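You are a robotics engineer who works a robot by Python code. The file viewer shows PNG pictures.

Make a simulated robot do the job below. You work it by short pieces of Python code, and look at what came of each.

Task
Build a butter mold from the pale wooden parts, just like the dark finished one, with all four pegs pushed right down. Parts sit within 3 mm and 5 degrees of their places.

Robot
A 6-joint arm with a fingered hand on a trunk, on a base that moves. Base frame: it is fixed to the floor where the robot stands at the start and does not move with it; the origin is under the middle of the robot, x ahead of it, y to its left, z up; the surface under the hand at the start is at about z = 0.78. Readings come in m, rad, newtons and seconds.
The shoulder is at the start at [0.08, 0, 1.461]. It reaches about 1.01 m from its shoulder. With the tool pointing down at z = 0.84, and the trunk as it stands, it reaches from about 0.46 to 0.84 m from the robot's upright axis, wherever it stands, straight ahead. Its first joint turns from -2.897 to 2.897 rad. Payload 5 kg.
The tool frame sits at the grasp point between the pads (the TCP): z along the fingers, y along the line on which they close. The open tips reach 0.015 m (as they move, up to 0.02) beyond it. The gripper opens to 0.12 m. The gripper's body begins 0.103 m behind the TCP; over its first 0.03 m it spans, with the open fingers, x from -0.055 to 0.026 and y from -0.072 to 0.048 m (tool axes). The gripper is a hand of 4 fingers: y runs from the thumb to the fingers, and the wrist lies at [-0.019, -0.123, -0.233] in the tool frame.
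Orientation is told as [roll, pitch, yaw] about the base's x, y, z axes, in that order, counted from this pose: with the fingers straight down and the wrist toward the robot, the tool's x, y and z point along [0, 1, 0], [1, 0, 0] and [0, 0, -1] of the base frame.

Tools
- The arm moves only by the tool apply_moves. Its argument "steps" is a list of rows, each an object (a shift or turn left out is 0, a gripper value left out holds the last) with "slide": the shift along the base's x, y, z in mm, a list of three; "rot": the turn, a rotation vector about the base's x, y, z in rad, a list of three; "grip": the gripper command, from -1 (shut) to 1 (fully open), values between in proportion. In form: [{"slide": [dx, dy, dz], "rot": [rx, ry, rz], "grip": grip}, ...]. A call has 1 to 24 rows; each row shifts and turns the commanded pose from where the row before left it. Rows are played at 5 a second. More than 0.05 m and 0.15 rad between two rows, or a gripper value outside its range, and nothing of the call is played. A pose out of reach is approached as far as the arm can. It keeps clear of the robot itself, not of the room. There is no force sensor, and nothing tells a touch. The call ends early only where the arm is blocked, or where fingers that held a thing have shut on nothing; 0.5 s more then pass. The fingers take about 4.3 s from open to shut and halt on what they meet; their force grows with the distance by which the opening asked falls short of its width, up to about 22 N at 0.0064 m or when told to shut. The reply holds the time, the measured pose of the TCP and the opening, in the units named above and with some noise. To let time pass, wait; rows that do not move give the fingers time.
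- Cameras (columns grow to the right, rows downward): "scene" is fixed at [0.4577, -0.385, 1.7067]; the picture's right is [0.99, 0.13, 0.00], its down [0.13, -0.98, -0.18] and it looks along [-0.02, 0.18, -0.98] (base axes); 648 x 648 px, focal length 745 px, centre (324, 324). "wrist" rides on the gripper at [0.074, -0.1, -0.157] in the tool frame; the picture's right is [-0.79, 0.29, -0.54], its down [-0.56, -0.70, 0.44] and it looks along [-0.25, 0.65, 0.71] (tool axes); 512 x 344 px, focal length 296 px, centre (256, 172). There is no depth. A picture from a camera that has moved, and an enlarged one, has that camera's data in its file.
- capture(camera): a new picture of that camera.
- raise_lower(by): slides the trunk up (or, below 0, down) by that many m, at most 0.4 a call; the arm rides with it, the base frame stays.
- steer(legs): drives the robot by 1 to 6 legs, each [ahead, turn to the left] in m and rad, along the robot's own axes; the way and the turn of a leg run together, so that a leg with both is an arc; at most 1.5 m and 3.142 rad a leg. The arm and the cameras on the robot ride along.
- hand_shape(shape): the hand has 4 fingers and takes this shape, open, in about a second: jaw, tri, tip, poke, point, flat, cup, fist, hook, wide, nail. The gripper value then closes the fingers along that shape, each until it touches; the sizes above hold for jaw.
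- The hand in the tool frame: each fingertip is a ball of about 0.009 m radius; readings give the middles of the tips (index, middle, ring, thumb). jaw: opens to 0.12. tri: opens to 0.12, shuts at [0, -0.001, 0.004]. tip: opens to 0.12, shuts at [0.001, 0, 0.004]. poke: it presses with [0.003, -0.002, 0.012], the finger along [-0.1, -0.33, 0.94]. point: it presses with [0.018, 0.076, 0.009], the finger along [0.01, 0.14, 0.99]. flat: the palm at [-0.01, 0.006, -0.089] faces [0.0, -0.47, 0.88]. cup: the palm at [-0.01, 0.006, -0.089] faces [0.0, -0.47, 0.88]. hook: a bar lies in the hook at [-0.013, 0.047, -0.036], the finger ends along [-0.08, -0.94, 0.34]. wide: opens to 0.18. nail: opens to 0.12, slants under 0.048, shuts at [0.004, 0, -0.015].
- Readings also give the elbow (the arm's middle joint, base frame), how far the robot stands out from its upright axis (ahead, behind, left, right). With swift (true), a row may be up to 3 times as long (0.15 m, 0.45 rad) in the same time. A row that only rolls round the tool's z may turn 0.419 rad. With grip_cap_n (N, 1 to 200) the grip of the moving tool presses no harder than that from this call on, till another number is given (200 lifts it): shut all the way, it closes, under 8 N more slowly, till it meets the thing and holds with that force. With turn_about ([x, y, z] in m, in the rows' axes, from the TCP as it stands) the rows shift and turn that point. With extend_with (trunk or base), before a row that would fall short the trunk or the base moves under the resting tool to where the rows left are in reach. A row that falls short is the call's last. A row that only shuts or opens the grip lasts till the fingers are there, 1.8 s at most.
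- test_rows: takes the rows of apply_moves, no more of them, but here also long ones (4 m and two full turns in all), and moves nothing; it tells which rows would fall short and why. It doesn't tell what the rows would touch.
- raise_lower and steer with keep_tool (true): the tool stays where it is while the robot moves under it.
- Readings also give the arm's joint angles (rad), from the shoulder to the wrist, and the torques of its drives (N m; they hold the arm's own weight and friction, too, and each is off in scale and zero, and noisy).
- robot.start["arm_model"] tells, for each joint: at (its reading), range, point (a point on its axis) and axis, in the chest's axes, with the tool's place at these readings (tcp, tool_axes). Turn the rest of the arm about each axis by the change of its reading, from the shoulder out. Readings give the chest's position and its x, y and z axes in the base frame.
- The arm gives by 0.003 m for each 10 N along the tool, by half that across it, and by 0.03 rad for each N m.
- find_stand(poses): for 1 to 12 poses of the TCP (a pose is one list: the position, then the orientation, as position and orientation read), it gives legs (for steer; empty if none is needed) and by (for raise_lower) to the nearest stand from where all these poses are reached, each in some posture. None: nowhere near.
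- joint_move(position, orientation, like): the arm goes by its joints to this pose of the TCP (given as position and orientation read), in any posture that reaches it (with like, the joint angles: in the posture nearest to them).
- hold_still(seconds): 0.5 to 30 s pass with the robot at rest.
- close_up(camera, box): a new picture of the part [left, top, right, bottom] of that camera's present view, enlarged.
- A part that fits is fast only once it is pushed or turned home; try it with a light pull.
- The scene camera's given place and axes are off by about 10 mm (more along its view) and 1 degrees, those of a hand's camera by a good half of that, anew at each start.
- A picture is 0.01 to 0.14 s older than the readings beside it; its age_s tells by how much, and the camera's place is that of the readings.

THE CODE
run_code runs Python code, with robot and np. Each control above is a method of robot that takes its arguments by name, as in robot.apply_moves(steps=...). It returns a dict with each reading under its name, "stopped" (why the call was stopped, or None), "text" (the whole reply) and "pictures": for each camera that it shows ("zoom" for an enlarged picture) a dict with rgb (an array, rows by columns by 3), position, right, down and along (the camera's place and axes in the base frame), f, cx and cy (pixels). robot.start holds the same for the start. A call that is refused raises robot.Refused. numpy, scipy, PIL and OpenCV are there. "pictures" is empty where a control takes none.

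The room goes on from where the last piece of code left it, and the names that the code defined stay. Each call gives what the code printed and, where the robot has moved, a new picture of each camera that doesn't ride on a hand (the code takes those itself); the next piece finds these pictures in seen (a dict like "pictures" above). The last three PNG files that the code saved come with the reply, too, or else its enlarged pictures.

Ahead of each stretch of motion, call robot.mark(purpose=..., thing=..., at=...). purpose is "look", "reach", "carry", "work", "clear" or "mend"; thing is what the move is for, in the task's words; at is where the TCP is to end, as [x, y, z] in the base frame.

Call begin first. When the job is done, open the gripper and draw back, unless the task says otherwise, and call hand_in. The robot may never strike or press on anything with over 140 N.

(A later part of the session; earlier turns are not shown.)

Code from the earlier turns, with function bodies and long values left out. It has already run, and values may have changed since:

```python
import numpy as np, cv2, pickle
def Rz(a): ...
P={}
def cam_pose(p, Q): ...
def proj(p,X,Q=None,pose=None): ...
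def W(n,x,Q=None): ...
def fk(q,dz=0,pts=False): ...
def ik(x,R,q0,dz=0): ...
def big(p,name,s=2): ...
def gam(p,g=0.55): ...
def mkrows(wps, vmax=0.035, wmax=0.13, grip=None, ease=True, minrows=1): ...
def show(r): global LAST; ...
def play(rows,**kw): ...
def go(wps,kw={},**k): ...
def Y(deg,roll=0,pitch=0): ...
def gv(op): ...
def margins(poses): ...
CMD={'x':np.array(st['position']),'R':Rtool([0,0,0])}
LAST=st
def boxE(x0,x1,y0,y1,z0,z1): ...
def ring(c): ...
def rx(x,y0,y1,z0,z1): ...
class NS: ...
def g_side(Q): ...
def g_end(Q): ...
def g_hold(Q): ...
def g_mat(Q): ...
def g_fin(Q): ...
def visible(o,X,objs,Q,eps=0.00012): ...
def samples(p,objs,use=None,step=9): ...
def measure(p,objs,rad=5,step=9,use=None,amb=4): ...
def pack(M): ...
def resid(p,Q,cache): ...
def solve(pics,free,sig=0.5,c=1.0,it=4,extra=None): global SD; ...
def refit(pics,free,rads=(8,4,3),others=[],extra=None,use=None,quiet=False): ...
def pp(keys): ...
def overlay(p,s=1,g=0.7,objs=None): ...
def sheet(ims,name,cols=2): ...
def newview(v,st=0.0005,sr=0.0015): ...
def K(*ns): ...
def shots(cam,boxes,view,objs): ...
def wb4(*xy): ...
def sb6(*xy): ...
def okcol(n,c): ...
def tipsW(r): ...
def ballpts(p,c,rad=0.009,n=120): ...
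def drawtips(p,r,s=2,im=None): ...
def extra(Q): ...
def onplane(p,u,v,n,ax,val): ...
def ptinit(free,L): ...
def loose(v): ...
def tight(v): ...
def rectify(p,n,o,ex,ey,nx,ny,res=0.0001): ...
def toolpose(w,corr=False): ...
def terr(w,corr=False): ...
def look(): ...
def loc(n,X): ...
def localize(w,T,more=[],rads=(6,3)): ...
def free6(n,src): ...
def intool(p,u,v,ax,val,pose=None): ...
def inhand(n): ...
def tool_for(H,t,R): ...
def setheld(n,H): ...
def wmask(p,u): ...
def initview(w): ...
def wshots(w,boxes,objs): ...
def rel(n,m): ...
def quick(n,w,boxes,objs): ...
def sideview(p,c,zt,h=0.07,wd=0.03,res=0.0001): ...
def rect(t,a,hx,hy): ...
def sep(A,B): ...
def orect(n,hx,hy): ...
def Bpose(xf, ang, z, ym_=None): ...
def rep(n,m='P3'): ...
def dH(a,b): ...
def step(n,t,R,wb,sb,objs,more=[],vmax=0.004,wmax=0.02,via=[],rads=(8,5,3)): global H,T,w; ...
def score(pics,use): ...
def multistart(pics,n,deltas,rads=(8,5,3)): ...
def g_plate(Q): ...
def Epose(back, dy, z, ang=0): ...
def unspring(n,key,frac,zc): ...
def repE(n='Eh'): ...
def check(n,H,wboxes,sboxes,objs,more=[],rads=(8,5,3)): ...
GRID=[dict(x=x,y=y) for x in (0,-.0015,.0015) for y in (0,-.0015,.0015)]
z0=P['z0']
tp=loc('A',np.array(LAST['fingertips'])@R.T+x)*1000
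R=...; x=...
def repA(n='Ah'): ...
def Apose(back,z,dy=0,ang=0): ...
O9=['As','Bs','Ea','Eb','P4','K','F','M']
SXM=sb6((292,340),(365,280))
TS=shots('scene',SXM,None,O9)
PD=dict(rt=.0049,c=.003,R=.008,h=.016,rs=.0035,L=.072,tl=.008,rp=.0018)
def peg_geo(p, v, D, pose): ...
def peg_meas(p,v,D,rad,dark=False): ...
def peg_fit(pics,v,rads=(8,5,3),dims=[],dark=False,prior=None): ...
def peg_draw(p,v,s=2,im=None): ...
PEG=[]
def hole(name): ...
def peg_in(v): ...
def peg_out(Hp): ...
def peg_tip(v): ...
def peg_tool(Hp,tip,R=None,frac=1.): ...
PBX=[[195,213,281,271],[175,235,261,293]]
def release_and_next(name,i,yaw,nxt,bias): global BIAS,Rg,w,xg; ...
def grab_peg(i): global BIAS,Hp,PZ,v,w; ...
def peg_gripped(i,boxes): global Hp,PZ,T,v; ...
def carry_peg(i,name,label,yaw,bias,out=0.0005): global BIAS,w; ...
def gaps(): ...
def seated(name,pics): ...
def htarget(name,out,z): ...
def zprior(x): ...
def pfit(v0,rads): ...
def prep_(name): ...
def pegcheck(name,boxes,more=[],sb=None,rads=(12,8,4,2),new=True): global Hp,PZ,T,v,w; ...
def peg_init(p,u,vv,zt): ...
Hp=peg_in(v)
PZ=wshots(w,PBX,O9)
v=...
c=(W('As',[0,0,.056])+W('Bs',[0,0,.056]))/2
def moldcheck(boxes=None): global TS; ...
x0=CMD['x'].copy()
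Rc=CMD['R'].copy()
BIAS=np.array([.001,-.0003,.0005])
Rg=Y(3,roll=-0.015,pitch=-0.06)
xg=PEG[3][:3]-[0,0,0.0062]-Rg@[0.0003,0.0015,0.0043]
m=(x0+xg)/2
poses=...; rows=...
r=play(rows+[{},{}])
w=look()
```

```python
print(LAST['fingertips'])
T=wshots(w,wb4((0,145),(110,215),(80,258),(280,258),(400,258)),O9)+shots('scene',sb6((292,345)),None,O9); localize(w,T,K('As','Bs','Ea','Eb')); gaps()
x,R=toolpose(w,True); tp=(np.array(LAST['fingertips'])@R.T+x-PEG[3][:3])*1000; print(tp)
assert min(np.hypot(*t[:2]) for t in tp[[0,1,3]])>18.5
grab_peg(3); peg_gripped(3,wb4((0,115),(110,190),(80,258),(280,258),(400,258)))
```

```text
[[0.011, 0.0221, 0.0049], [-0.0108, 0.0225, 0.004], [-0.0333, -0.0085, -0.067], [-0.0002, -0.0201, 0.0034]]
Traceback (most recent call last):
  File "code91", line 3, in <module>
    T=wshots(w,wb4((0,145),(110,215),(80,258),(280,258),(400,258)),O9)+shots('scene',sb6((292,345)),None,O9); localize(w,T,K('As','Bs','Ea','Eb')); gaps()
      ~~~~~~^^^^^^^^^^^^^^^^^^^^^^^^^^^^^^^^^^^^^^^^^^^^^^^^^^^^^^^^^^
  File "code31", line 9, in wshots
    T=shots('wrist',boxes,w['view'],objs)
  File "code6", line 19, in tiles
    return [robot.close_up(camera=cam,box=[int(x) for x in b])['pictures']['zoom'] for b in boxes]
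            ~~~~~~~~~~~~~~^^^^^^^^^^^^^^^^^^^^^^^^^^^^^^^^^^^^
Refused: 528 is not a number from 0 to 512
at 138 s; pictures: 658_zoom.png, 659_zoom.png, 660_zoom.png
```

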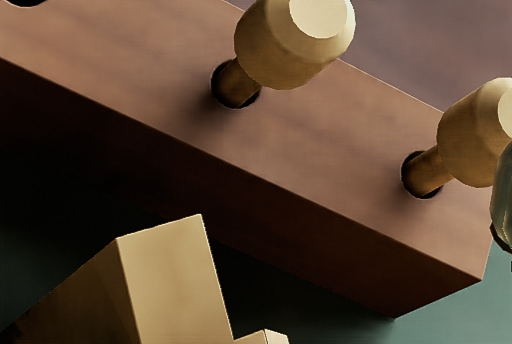

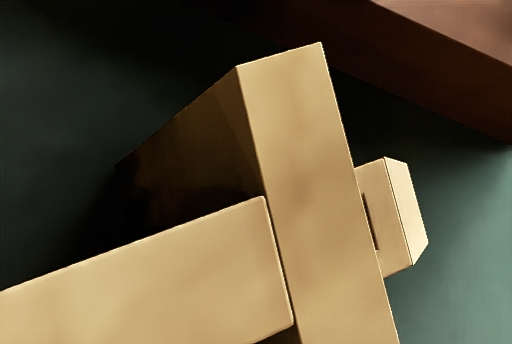

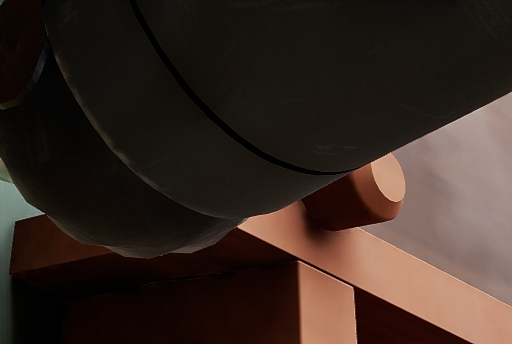

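```python
T=wshots(w,wb4((0,145),(110,215),(80,258),(280,258),(360,258)),O9)+shots('scene',sb6((292,345)),None,O9); localize(w,T,K('As','Bs','Ea','Eb')); gaps()
x,R=toolpose(w,True); tp=(np.array(LAST['fingertips'])@R.T+x-PEG[3][:3])*1000; print(tp)
assert min(np.hypot(*t[:2]) for t in tp[[0,1,3]])>18.5
def grab_peg(i):
    global BIAS,w,v,Hp,PZ
    e=terr(w,True)[0]; assert np.abs(e).max()<0.003
    BIAS=0.6*e+0.4*np.array([.001,.0002,.0005])
    go([(xg-BIAS,Rg)],vmax=0.012)
    r=play([{'grip':-1},{},{}],grip_cap_n=5); print(r['fingertips'])
    w=look(); initview(w)
grab_peg(3); peg_gripped(3,wb4((0,115),(110,190),(80,258),(280,258),(360,258)))
xT,RT=toolpose(w,True); print(((np.r_[v[:2],PEG[3][2]]-xT)@RT)*1000)
```

```text
fit n,sigma,outl (825, 0.37, 0.041)
v50.tx -1.22±0.17 | v50.rx 0.93±0.54 | v50.ty -0.30±0.15 | v50.ry -2.27±0.82 | v50.tz 0.59±0.13 | v50.rz 1.17±0.25 | As.x 499.11±0.13 | As.y -254.03±0.12 | As.a -752.09±2.33 | Bs.x 555.23±0.04 | Bs.y -305.89±0.04 | Bs.a 2388.25±0.59 | Ea.x 483.86±0.03 | Ea.y -326.15±0.03 | Ea.a 2389.20±0.47 | Eb.x 570.85±0.05 | Eb.y -233.50±0.08 | Eb.a -751.89±1.19
seen err [ 0.45 -0.85  0.14] [1.3 0.1 2.2]
gap {'A+': 4.12, 'A-': 4.35, 'B+': 4.36, 'B-': 4.29}
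[[ 19.4444  11.2576  21.9246]
 [ 20.9576 -10.4778  23.1458]
 [-13.0328 -33.8859  92.4637]
 [-22.1076  -2.2034  21.048 ]]
t 138.9 stopped None pos [0.6613, -0.2827, 0.8598] ori [-0.013, -0.058, 0.054] open 0.0276 | err mm [ 1.9  1.4 -0.2] mrad [1.9 2.1 1.8] chest [-0.0006, 0.0, 1.4607]
t 140.8 stopped None pos [0.6613, -0.2828, 0.8599] ori [-0.015, -0.058, 0.054] open 0.0072 | err mm [ 1.9  1.3 -0.1] mrad [-0.1  2.   1.6] chest [-0.0006, 0.0, 1.4607]
[[0.0105, 0.0091, 0.0058], [-0.0117, 0.0118, 0.0055], [-0.0335, -0.0082, -0.0747], [0.0, -0.0148, 0.0026]]
v51 cam-derived err [ 0.95  0.41 -0.06] [0.3 1.5 2.4]
fit n,sigma,outl (556, 0.45, 0.049)
v51.tx 0.06±0.07 | v51.rx 1.81±0.21 | v51.ty -0.11±0.04 | v51.ry -0.80±0.44 | v51.tz 0.41±0.06 | v51.rz -0.78±0.15
seen err [1.07 0.48 0.31] [2.1 0.7 1.7]
[-1.7604  0.0657  2.4127 26.1478 16.829 ] 42 0.74 [0.35 0.2  0.45 4.08 2.64]
(array([ 0.0003,  0.0003, -0.0044]), array([ 0.0266, -0.0281,  0.9993]))
[-0.5143 -0.3317 -1.98  ]
at 141 s; pictures: scene, a.png
```

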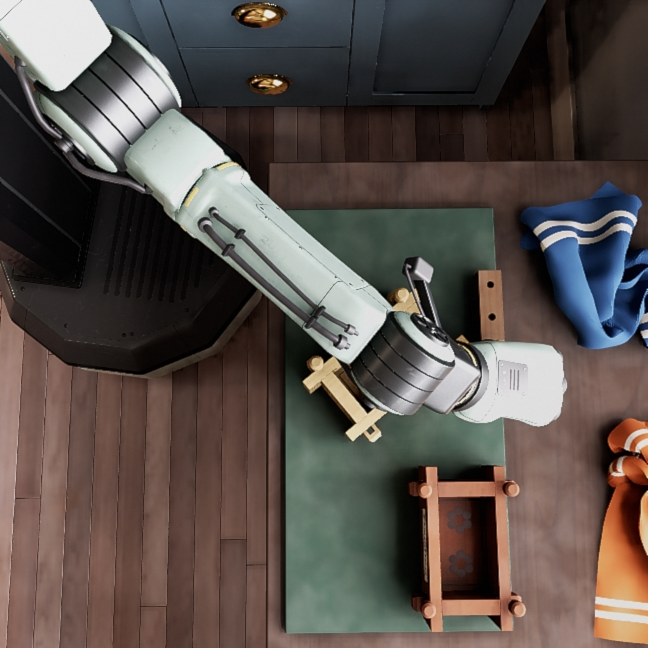

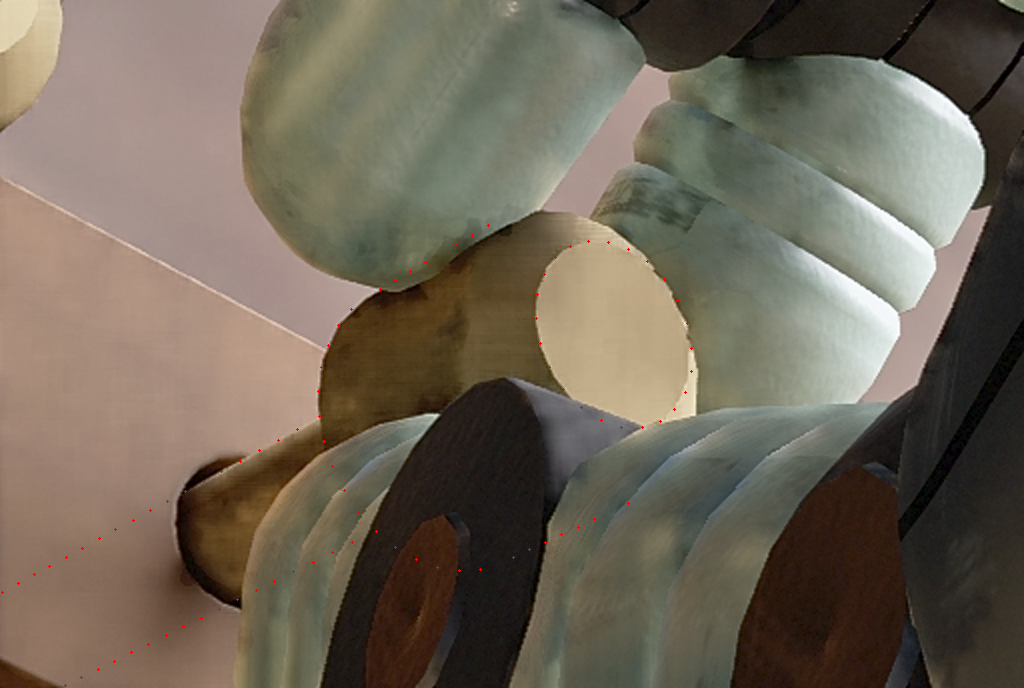

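```python
ZT=-0.0021
v,n,sg,sd=pfit(PEG[3].copy(),(14,8,4,2)); print((v-PEG[3])*1000,n,sg); Hp=peg_in(v); print(Hp)
Hp=(Hp[0],np.array([0.02,-0.06,0.998]))
q=np.array(LAST['joint angles'])
for n_,x,yaw in [('B-',hole('B-')+[0,0,.155],-105),('hold',PEG[2][:3]+[0,0,.08],-90),('hold',PEG[2][:3]+[0,0,.08],-100),('B+',hole('B+')+[0,0,.155],-103)]:
    q,e,m=ik(x,Y(yaw,roll=-.02,pitch=-.06),q); print(n_,yaw,round(m,3))
carry_peg(3,'B-','third peg',-103,[-0.0005,0.0005,0.0],out=0.0003)
```

```text
[-0.101  -0.909   0.2307 15.7627 23.9689] 36 0.33
(array([-0.0007,  0.0017, -0.0021]), array([ 0.0343, -0.0381,  0.9987]))
B- -105 0.281
hold -90 0.359
hold -100 0.279
B+ -103 0.22
0.3 32
t 146.1 stopped None pos [0.5694, -0.3308, 0.9511] ori [-0.019, -0.061, -1.257] open 0.0063 | err mm [-0.3  1.4 -0.2] mrad [-0.6 -1.3  2.6] chest [-0.0004, 0.0, 1.4607]
t 148.2 stopped None pos [0.5219, -0.3573, 0.9347] ori [-0.02, -0.06, -1.796] open 0.0063 | err mm [ 0.9  1.3 -0.2] mrad [ 0.  -0.   1.4] chest [-0.0004, 0.0002, 1.4607]
[[0.0108, 0.0101, 0.0045], [-0.0117, 0.0122, 0.0051], [-0.0332, -0.007, -0.0761], [0.0, -0.0148, 0.0026]]
v52 cam-derived err [ 1.01  1.82 -0.47] [3.3 0.6 0.7]
at 148 s; pictures: scene, a.png
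```

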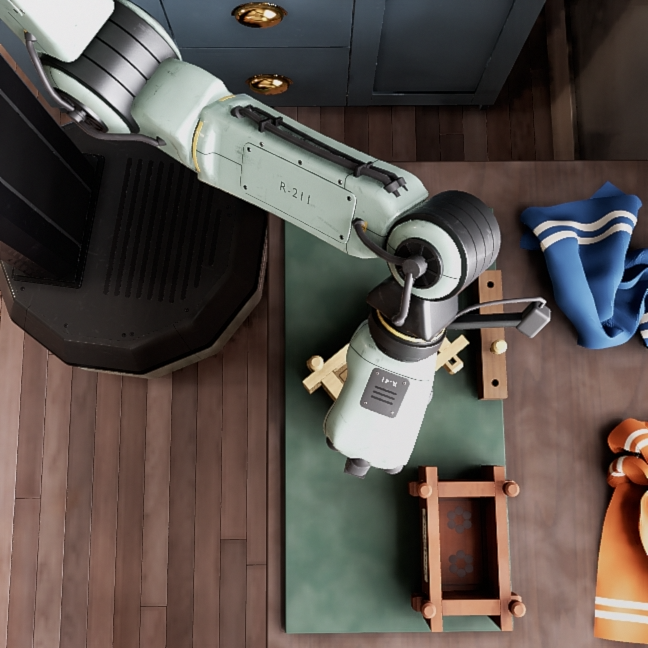

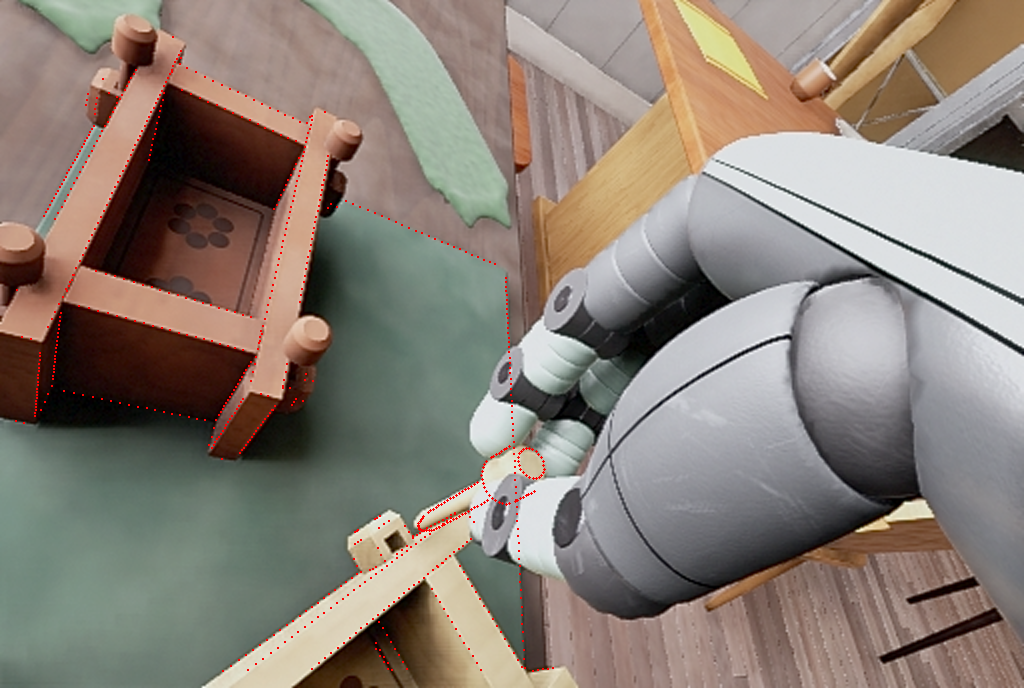

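```python
BA=wb4((40,10),(0,130),(70,145),(160,240),(100,258),(180,258))
pegcheck('B-',BA,new=False,rads=(16,10,5,2))
sheet([peg_draw(PZ[0],v),peg_draw(PZ[1],v,2,overlay(PZ[1],2))],'a.png',1)
```

```text
fit n,sigma,outl (1178, 0.44, 0.081)
v52.tx -1.04±0.10 | v52.rx -0.30±0.32 | v52.ty -1.64±0.07 | v52.ry 0.67±0.34 | v52.tz 0.32±0.06 | v52.rz -0.28±0.15
seen err [-0.16  0.16 -0.06] [3.  1.3 0.4]
104 0.14
tip rel hole (mold axes) [ 2.22  1.25 74.96] top [ -0.17   0.1  147.11] | in tool top [-1.47  1.16 -2.1 ] tip [ 2.76 -2.78 69.87]
at 148 s; pictures: a.png
```

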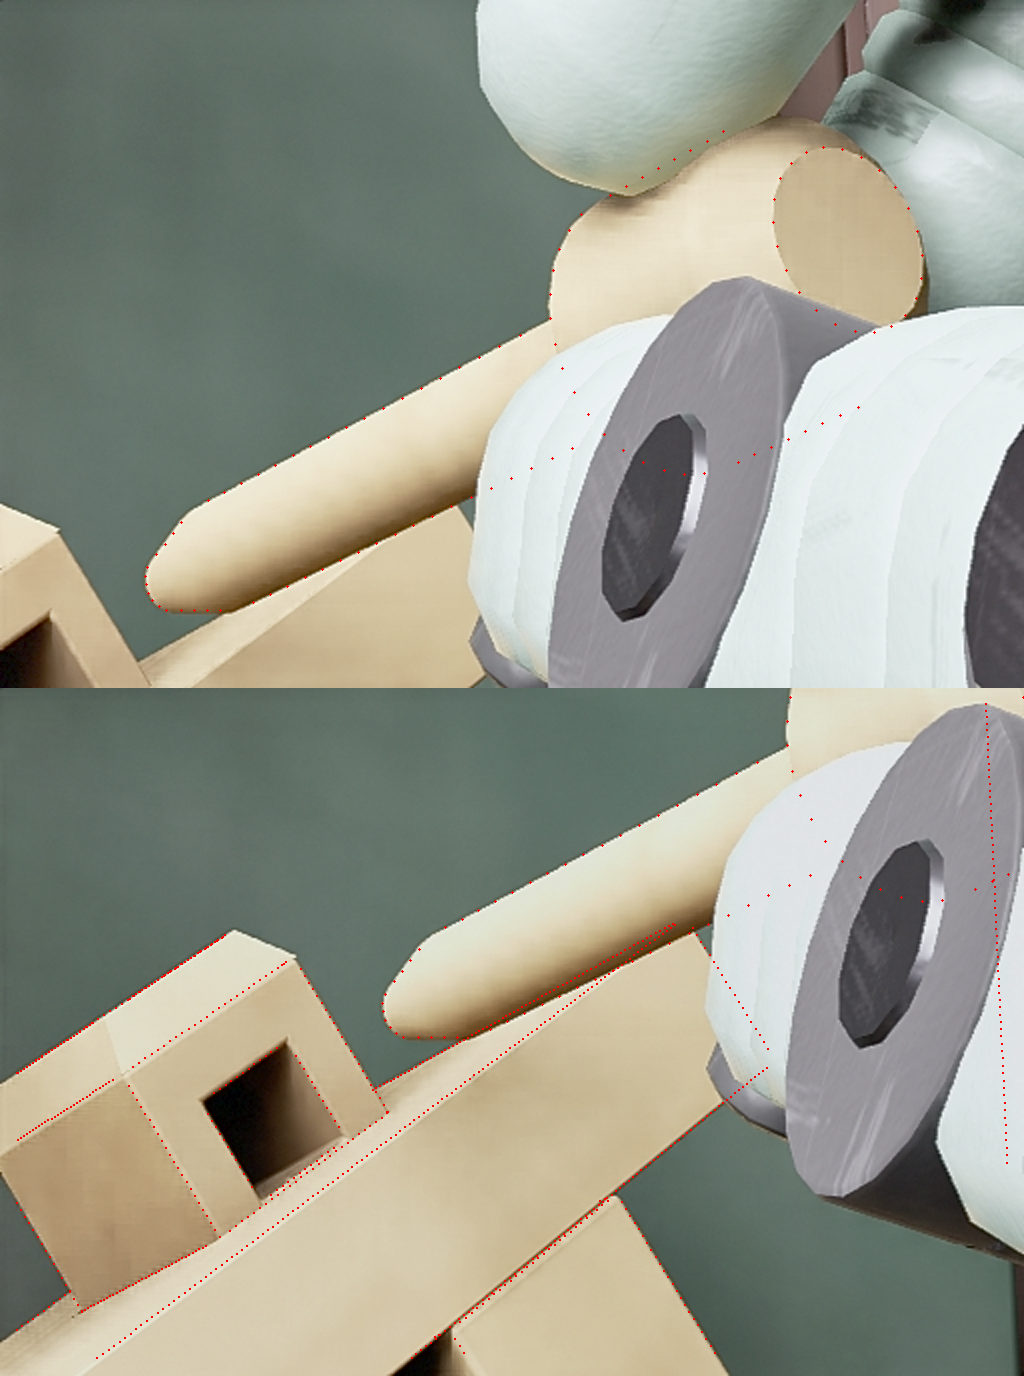

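```python
rows,_=mkrows([peg_tool(Hp,htarget('B-',.0005,.067)),peg_tool(Hp,htarget('B-',.0001,.052))],vmax=0.005,wmax=0.02); r=play(rows+[{}])
BA=wb4((50,0),(0,95),(75,115),(165,225),(110,255),(190,258))
pegcheck('B-',BA)
sheet([peg_draw(PZ[1],v)],'a.png',1)
```

```text
t 150.1 stopped None pos [0.5222, -0.359, 0.912] ori [-0.055, -0.061, -1.793] open 0.0083 | err mm [ 1.2 -0.2  0.1] mrad [-4.1 -0.8  2.3] chest [-0.0006, 0.0001, 1.4607]
v53 cam-derived err [ 2.34  0.75 -1.07] [-4.8 -2.3  1. ]
fit n,sigma,outl (1079, 0.43, 0.107)
v53.tx -1.95±0.10 | v53.rx 1.96±0.31 | v53.ty -0.85±0.06 | v53.ry 1.36±0.39 | v53.tz 0.44±0.06 | v53.rz -0.20±0.18
seen err [ 0.17  0.21 -0.66] [-2.9 -0.9  0.8]
94 0.24
tip rel hole (mold axes) [-0.72 -1.63 51.46] top [  0.09  -0.05 123.64] | in tool top [-1.81  1.32 -2.1 ] tip [ 0.68 -2.03 69.98]
at 150 s; pictures: scene, a.png
```

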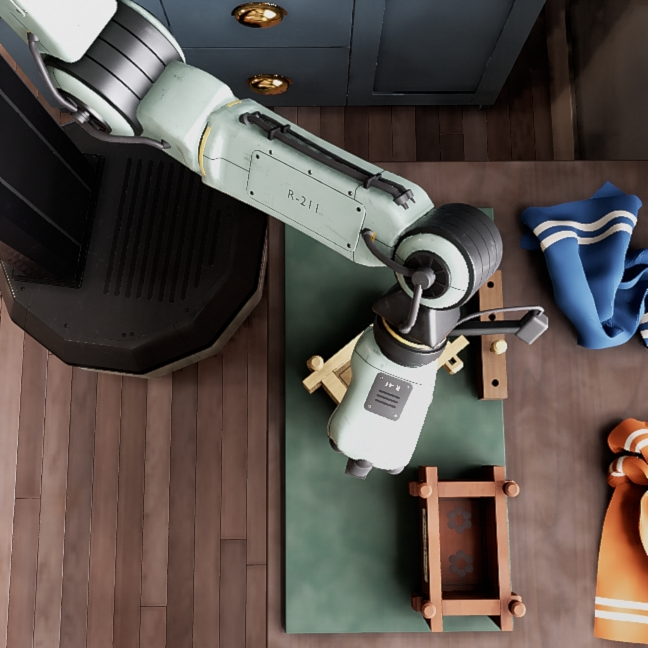

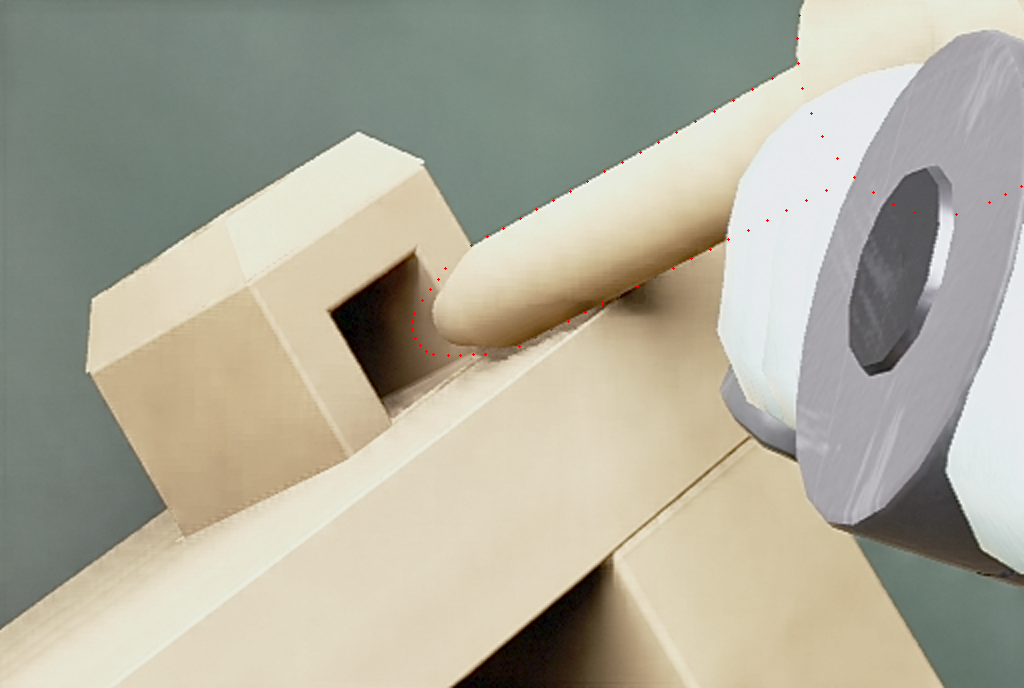

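```python
def pscore(v):
    s=0
    for p in PZ:
        m=peg_meas(p,v,PD,2)
        if m:
            _,pose,I,U,nr=m; r=((proj(p,peg_geo(p,v,PD,pose)[0][I],pose=pose)-U)*nr).sum(1); s+=np.exp(-r**2/2/.5**2).sum()
    return s
def pmulti(v0):
    o=cam_pose(w,P)[0]; e=(o-v0[:3])[:2]; e/=np.linalg.norm(e); res=[]
    for k in (0,-.025,.025,-.05,.05):
        u=v0.copy(); u[3:]+=k*e
        try: u=pfit(u,(10,5,2))[0]; res.append((pscore(u),u))
        except Exception as ex: pass
    print([round(r[0],1) for r in res]); return max(res,key=lambda r:r[0])[1]
v=pmulti(v); prep_('B-'); Hp=peg_in(v); print(LAST['fingertips'])
sheet([peg_draw(PZ[0],v)],'a.png',1)
```

```text
[np.float64(74.9), np.float64(75.4), np.float64(44.1), np.float64(75.4), np.float64(33.3)]
tip rel hole (mold axes) [-0.91 -3.29 51.52] top [  0.13   0.14 123.63] | in tool top [-1.68  1.17 -2.11] tip [-0.33 -0.69 70.06]
[[0.0113, 0.009, 0.0042], [-0.0107, 0.0119, 0.0039], [-0.0334, -0.0049, -0.0761], [0.0, -0.0148, 0.0026]]
at 150 s; pictures: a.png
```

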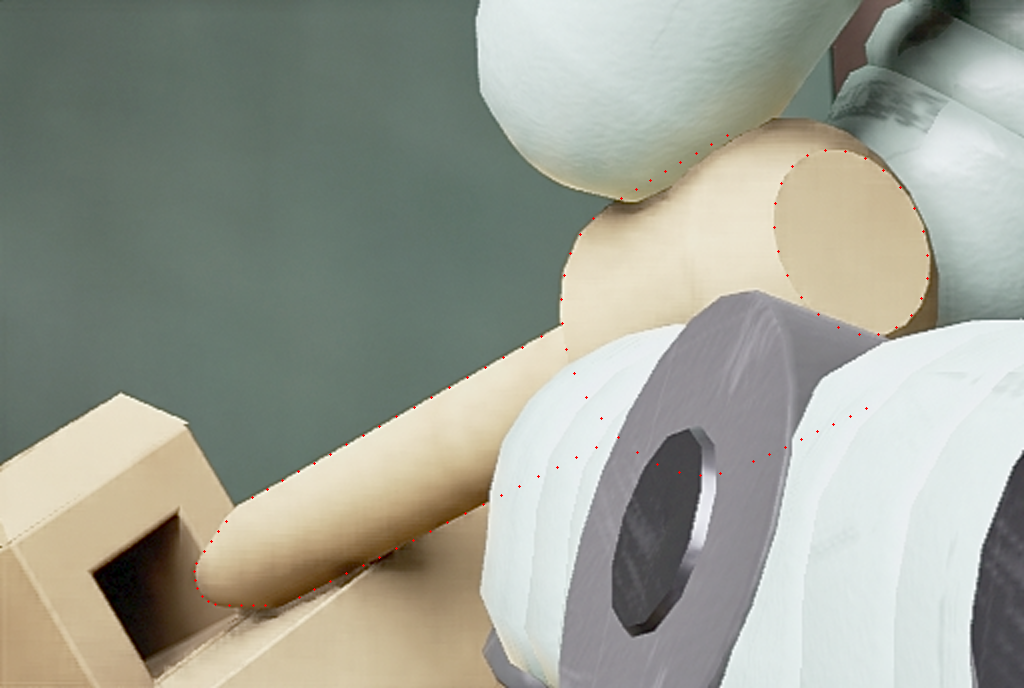

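```python
def pegcheck(name,boxes,more=[],sb=None,new=True):
    global w,T,PZ,v,Hp
    if new: w=look(); initview(w)
    T=wshots(w,boxes,O9)+(shots('scene',sb,None,O9) if sb else []); localize(w,T,more)
    PZ=wshots(w,PBX,O9)
    v=pfit(peg_out(Hp),(16,10,5))[0]; v=pmulti(v); Hp=peg_in(v); prep_(name)
rows,_=mkrows([peg_tool(Hp,htarget('B-',.0001,.0508),frac=0.85)],vmax=0.002,wmax=0.02); r=play(rows+[{}])
pegcheck('B-',BA)
sheet([peg_draw(PZ[1],v)],'a.png',1)
```

```text
t 151.2 stopped None pos [0.5223, -0.3588, 0.9115] ori [-0.028, -0.031, -1.797] open 0.0061 | err mm [ 0.9 -0.2  0.1] mrad [-2.1  2.7 -0.5] chest [-0.0006, 0.0001, 1.4607]
v54 cam-derived err [-0.56  1.44  0.02] [-1.9  3.2 -0.2]
fit n,sigma,outl (1075, 0.46, 0.103)
v54.tx 0.16±0.11 | v54.rx -0.03±0.34 | v54.ty -1.54±0.07 | v54.ry 0.89±0.41 | v54.tz -0.34±0.06 | v54.rz 1.61±0.17
seen err [-0.39 -0.27 -0.23] [-1.9  4.1  1.4]
[np.float64(78.7), np.float64(78.6), np.float64(78.6), np.float64(67.3), np.float64(45.1)]
tip rel hole (mold axes) [ 1.07 -0.38 51.2 ] top [  0.21   0.33 123.39] | in tool top [-1.37  0.7  -2.1 ] tip [ 1.14 -0.5  70.04]
at 151 s; pictures: scene, a.png
```

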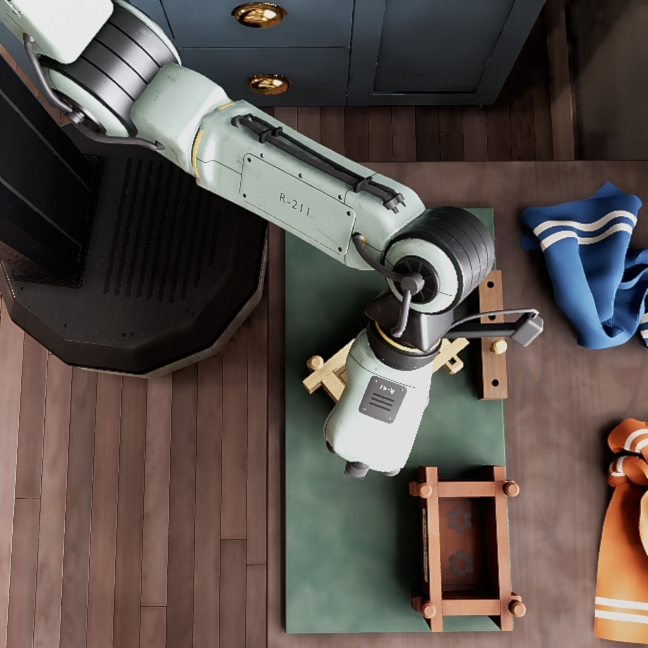

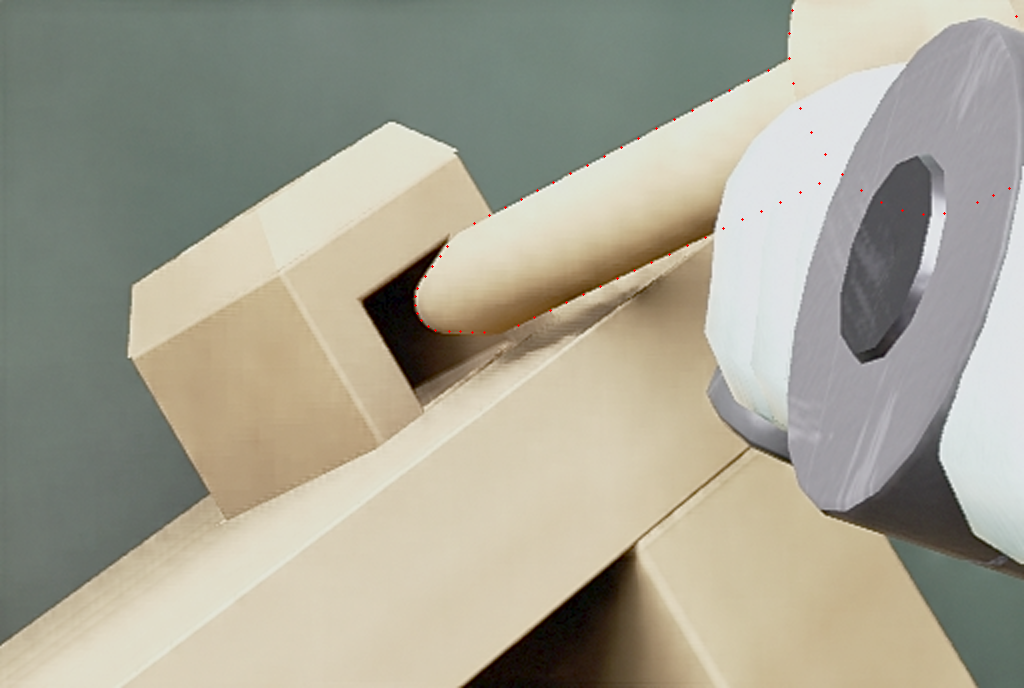

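```python
Rm=Rz(P['As.a']); x0=CMD['x'].copy()
robot.mark(purpose='work',thing='third peg',at=[float(a) for a in x0+[0,0,-0.037]])
rows,_=mkrows([(x0+Rm@[-0.0007,0.0002,-0.0008],CMD['R']),(x0+Rm@[-0.0007,0.0002,-0.0055],CMD['R'])],vmax=0.002); r=play(rows+[{}])
pegcheck('B-',BA)
sheet([peg_draw(PZ[1],v)],'a.png',1)
```

```text
t 152.3 stopped None pos [0.5208, -0.3574, 0.9048] ori [-0.03, -0.031, -1.797] open 0.0061 | err mm [-0.3  0.6 -1.1] mrad [-1.6  4.7 -0.6] chest [-0.0005, 0.0001, 1.4607]
v55 cam-derived err [-1.09  0.53 -0.03] [-3.5  3.4  1.1]
fit n,sigma,outl (1089, 0.47, 0.101)
v55.tx 0.81±0.10 | v55.rx 1.96±0.32 | v55.ty -1.00±0.07 | v55.ry -0.39±0.38 | v55.tz 0.67±0.06 | v55.rz -0.17±0.17
seen err [-0.23 -0.16  0.44] [-1.5  3.   1. ]
[np.float64(68.8), np.float64(68.5), np.float64(68.8), np.float64(68.8), np.float64(63.6)]
tip rel hole (mold axes) [ 0.51  0.49 46.36] top [ -0.43   0.64 118.56] | in tool top [-1.38  0.77 -2.1 ] tip [ 1.4  -0.82 70.03]
at 152 s; pictures: scene, a.png
```

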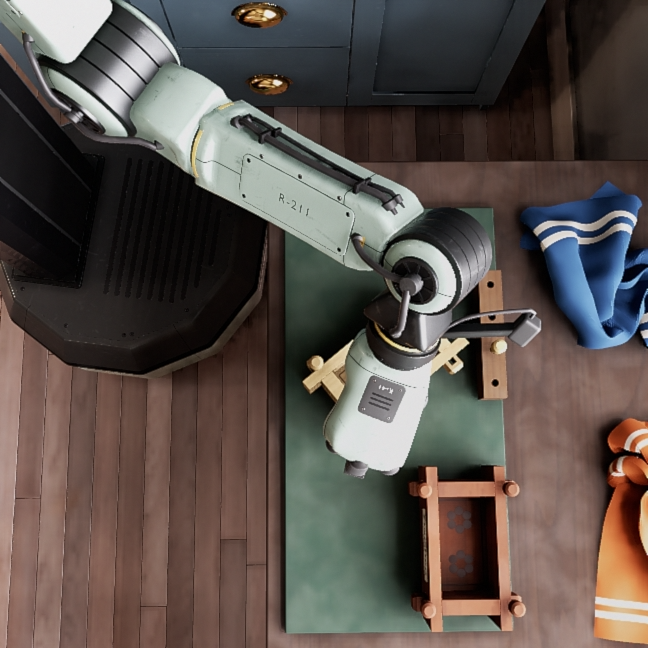

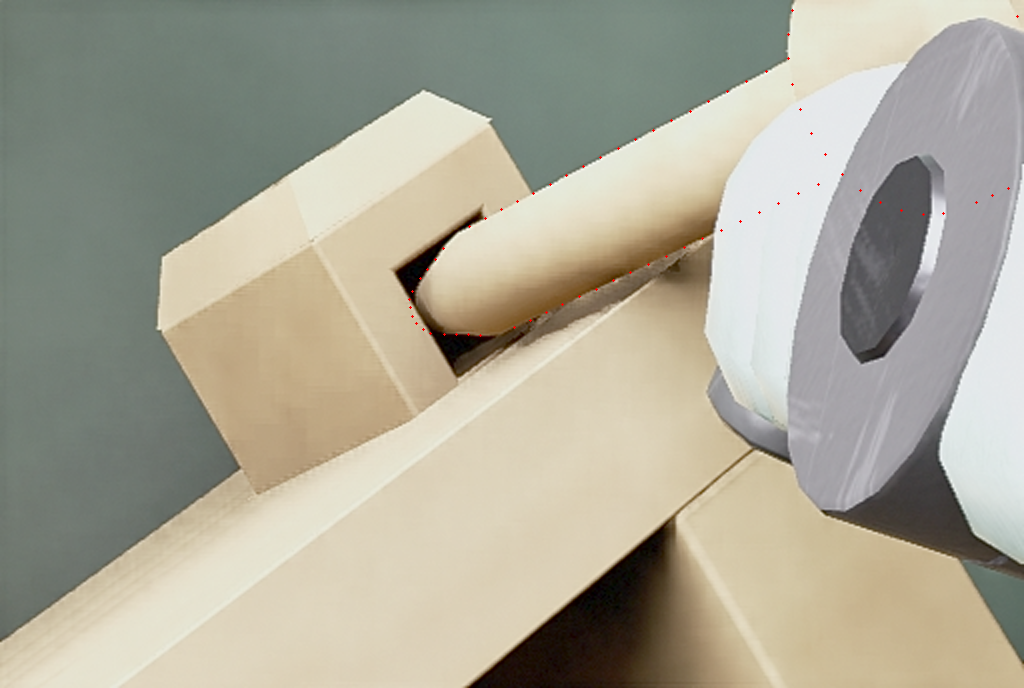

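```python
x0=CMD['x'].copy(); dz=v[2]-z0-0.0864
rows,_=mkrows([(x0+Rm@[-0.0001,-0.0002,-0.004],CMD['R']),(x0+Rm@[0.0001,-0.0003,-dz],CMD['R'])],vmax=0.005); r=play(rows+[{}])
BA=wb4((50,0),(0,45),(85,70),(175,205),(120,240),(190,258))
pegcheck('B-',BA,more=K('As','Bs','Ea','Eb'),sb=SXM); gaps()
sheet([peg_draw(PZ[0],v)],'a.png',1)
if v[2]-z0<0.0885:
    x0=CMD['x'].copy(); Rc=CMD['R'].copy()
    robot.mark(purpose='clear',thing='third peg',at=[float(a) for a in x0+[0,0,0.028]])
    r=play([{'grip':gv(0.028)}])
```

```text
t 154.2 stopped None pos [0.5212, -0.3577, 0.875] ori [-0.026, -0.031, -1.797] open 0.0069 | err mm [0.3 0.5 1.3] mrad [-2.5  0.8 -0.4] chest [0.0003, 0.0006, 1.4618]
v56 cam-derived err [-0.05  0.95  2.73] [-1.7  1.   0.6]
fit n,sigma,outl (886, 0.49, 0.085)
v56.tx -0.03±0.13 | v56.rx -1.48±0.38 | v56.ty -1.39±0.06 | v56.ry -0.56±0.53 | v56.tz -1.12±0.08 | v56.rz 0.88±0.27 | As.x 498.90±0.05 | As.y -253.83±0.05 | As.a -748.21±0.80 | Bs.x 552.39±0.63 | Bs.y -309.40±0.68 | Bs.a 2387.53±1.21 | Ea.x 483.91±0.03 | Ea.y -326.03±0.03 | Ea.a 2390.74±0.55 | Eb.x 570.66±0.09 | Eb.y -233.44±0.09 | Eb.a -748.73±2.60
seen err [ 0.08 -0.75  1.67] [-3.1  0.5  1.5]
[np.float64(33.0), np.float64(33.0), np.float64(32.2), np.float64(33.1), np.float64(18.6)]
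tip rel hole (mold axes) [ 0.32 -0.19 15.45] top [ 1.31 -0.44 87.65] | in tool top [-0.73  1.58 -2.1 ] tip [ 0.38 -1.4  70.03]
gap {'A+': 3.76, 'A-': 4.35, 'B+': 3.8, 'B-': 3.95}
t 155.9 stopped None pos [0.5212, -0.3582, 0.8751] ori [-0.026, -0.029, -1.797] open 0.0334 | err mm [0.3 0.  1.4] mrad [-0.6  0.3 -0.4] chest [-0.0008, 0.0012, 1.4609]
at 156 s; pictures: scene, a.png
```

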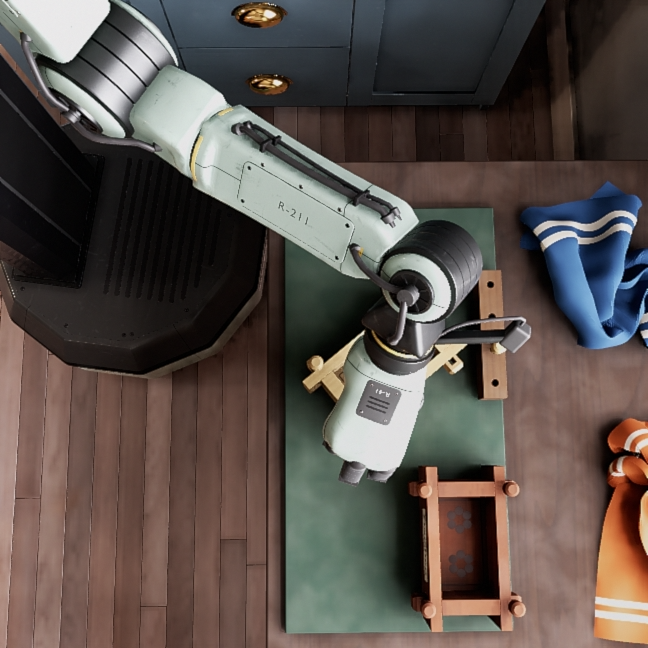

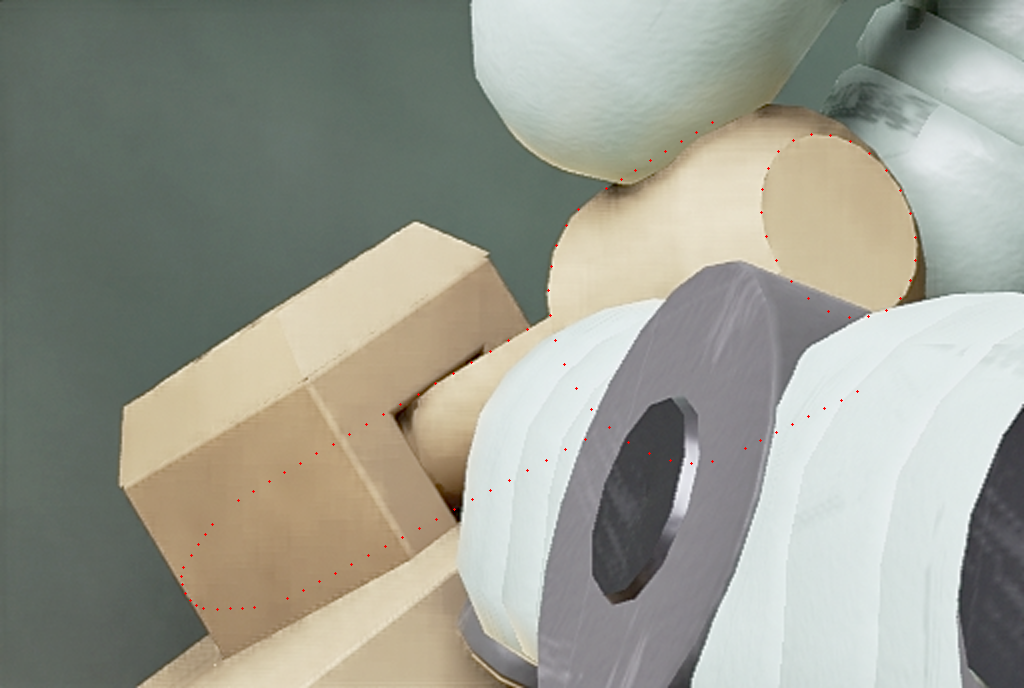

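```python
P['Bs.x'],P['Bs.y']=.55523,-.30589
BIAS=np.array([.0003,.0004,.0003]); Rg=Y(-100,roll=-0.02,pitch=-0.045); xg=PEG[2][:3]-[0,0,0.0058]-Rg@[-0.0005,0.0012,0.0043]
robot.mark(purpose='reach',thing='fourth peg',at=[float(a) for a in xg])
m=(x0+xg)/2; m[2]=z0+0.118
rows,poses=mkrows([(x0+[0,0,0.028],Rc),(m,Y(-101.5,roll=-0.022,pitch=-0.04)),(xg-BIAS+[0,0,0.027],Rg)],vmax=0.024); print(len(rows),min(margins(poses)))
r=play(rows+[{},{}]); print(r['fingertips'])
w=look(); initview(w); sheet([drawtips(w,LAST,2,overlay(w,2,objs=O9))],'a.png')
moldcheck()
```

```text
10 0.34
t 158.5 stopped None pos [0.6564, -0.2413, 0.887] ori [-0.019, -0.046, -1.745] open 0.029 | err mm [-0.5  2.3 -0.4] mrad [-1.2 -0.8  0.4] chest [-0.0003, 0.0012, 1.4609]
[[0.0123, 0.0222, 0.0048], [-0.0114, 0.023, 0.0053], [-0.0331, -0.0078, -0.0664], [-0.0004, -0.0244, 0.0026]]
v57 cam-derived err [-0.54  2.19  1.02] [-2.8 -2.5 -1.1]
fit n,sigma,outl (880, 0.36, 0.061)
Ea tenon vs mortise (out,lat,up): chamfer base [-25.11   0.37   0.  ] shoulder [0.12 0.39 0.  ]
Eb tenon vs mortise (out,lat,up): chamfer base [-25.14   0.48   0.  ] shoulder [0.1  0.51 0.  ]
As /B (array([76.41,  0.76,  0.  ]), array([0. , 0. , 0.1]))
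Ea /B (array([38.29, 63.84,  0.  ]), array([0. , 0. , 0.7]))
Eb /B (array([ 38.32, -63.27,   0.  ]), array([0. , 0. , 1.3]))
P4 /B (array([38.18,  0.12,  0.  ]), array([0. , 0. , 0.9]))
gap {'A+': 4.39, 'A-': 4.36, 'B+': 4.16, 'B-': 4.2}
at 159 s; pictures: scene, a.png, b.png
```

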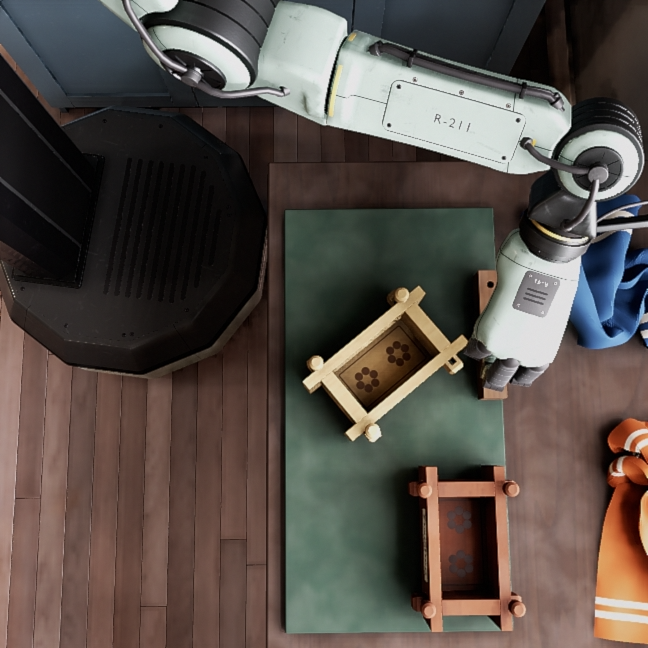

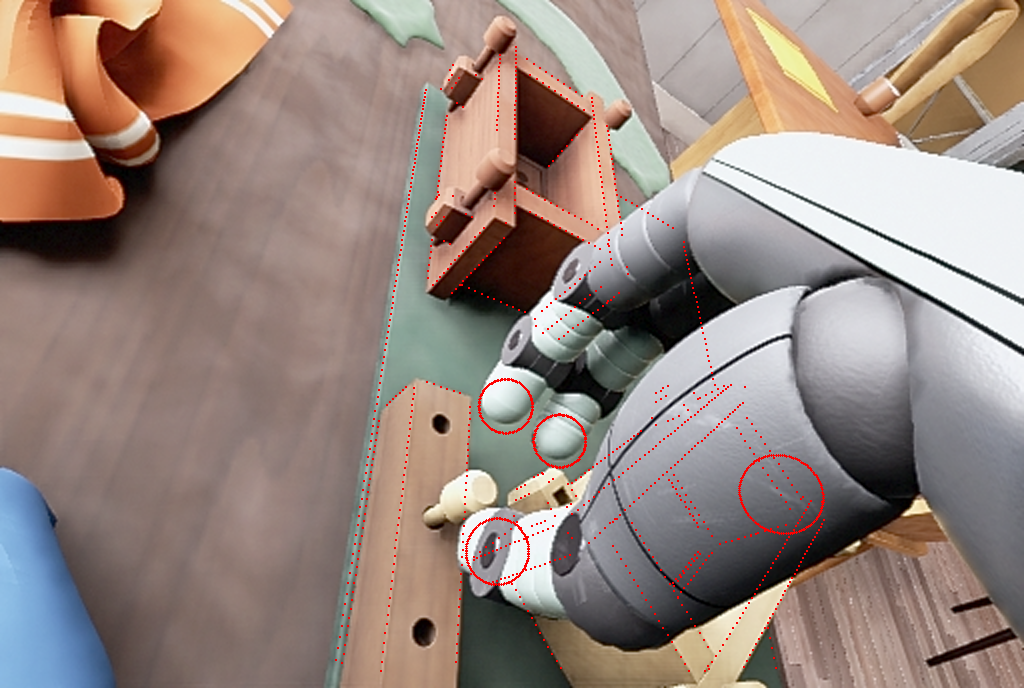

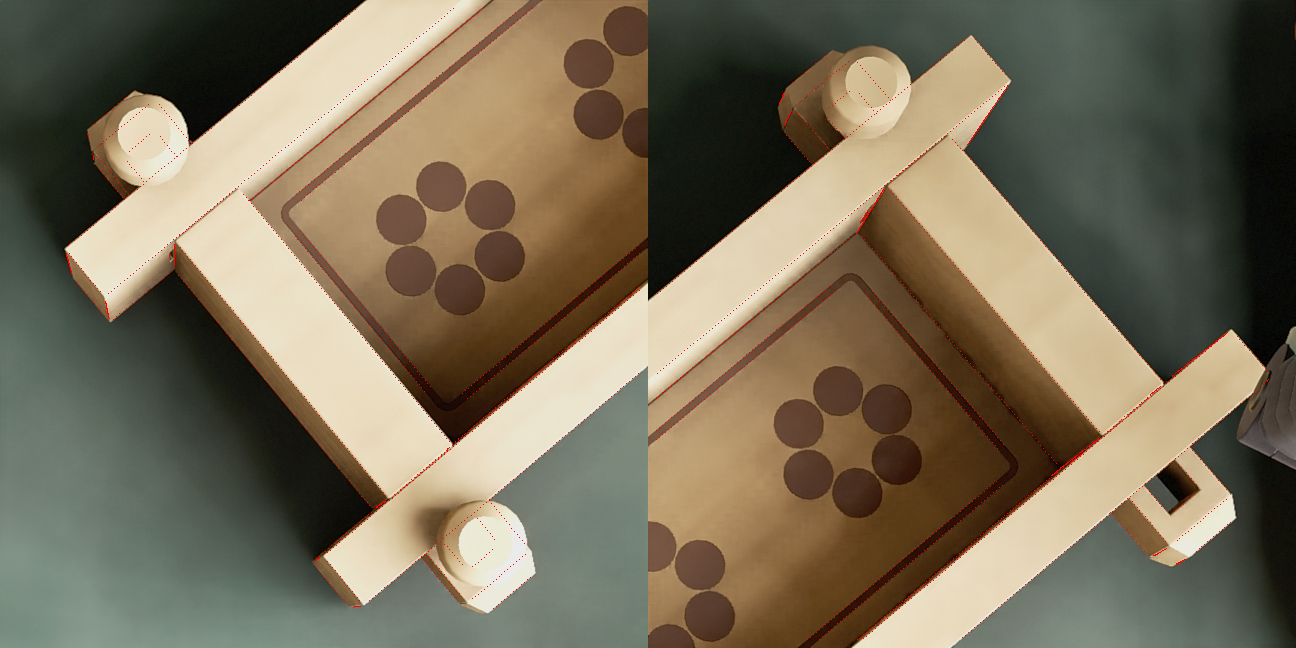

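```python
print(LAST['robot x, y, heading'],LAST['chest axes'])
T=wshots(w,wb4((200,15),(195,80),(165,180),(150,258),(290,258)),O9); localize(w,T)
x,R=toolpose(w,True); tp=(np.array(LAST['fingertips'])@R.T+x-PEG[2][:3])*1000; print(tp)
assert min(np.hypot(*t[:2]) for t in tp[[0,1,3]])>18.5
BIAS=terr(w,True)[0].copy(); assert np.abs(BIAS).max()<0.004
go([(xg-BIAS,Rg)],vmax=0.012)
r=play([{'grip':-1},{},{}],grip_cap_n=5); print(r['fingertips'])
w=look(); initview(w)
T=wshots(w,wb4((210,0),(205,55),(175,165),(160,250),(290,258)),O9); localize(w,T)
PZ=wshots(w,[[215,205,301,263]],O9)
xT,RT=toolpose(w,True); ZT=((PEG[2][:3]-xT)@RT)[2]-0.0002; print(ZT)
v,n,sg,sd=pfit(PEG[2].copy(),(14,8,4,2)); print((v-PEG[2])*1000,n,sg); Hp=peg_in(v); print(Hp)
sheet([peg_draw(PZ[0],v)],'a.png')
```

```text
[-0.0002, 0.0002, 0.002] [[1.0, 0.0, 0.0], [0.0, 1.0, 0.0001], [0.0, -0.0001, 1.0]]
fit n,sigma,outl (729, 0.68, 0.121)
v57.tx 1.22±0.10 | v57.rx -0.88±0.24 | v57.ty -1.24±0.08 | v57.ry 2.34±0.39 | v57.tz -1.43±0.10 | v57.rz 0.99±0.19
seen err [ 0.42  0.72 -0.11] [-3.7 -0.2 -0.1]
[[  9.0614 -22.6057  21.0709]
 [-14.4224 -19.2755  21.0639]
 [-28.481   18.0025  91.5843]
 [  4.7073  25.5472  21.2461]]
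t 159.7 stopped None pos [0.6576, -0.2422, 0.861] ori [-0.019, -0.046, -1.745] open 0.029 | err mm [0.8 1.7 0.2] mrad [-1.2 -0.8  0.4] chest [0.0005, 0.001, 1.4596]
t 161.8 stopped None pos [0.6575, -0.2422, 0.8613] ori [-0.019, -0.046, -1.745] open 0.005 | err mm [0.7 1.7 0.5] mrad [-1.2 -0.8  0.4] chest [0.0004, 0.001, 1.4596]
[[0.0113, 0.0092, 0.0053], [-0.011, 0.0102, 0.0046], [-0.033, -0.007, -0.0731], [0.0004, -0.016, 0.0038]]
v58 cam-derived err [-1.25  2.31 -0.04] [-1.8 -2.  -0.5]
fit n,sigma,outl (793, 0.61, 0.139)
v58.tx 2.29±0.08 | v58.rx -0.52±0.24 | v58.ty -1.57±0.06 | v58.ry 0.29±0.34 | v58.tz -0.62±0.09 | v58.rz 0.61±0.19
seen err [ 1.05  0.61 -0.58] [-2.3 -1.7  0.1]
-0.002152378535706139
[ 1.2903  1.2466  0.1125 -3.6367 -3.5617] 32 0.11
(array([ 0.0004,  0.    , -0.0017]), array([ 0.0217, -0.0394,  0.999 ]))
at 162 s; pictures: scene, a.png
```

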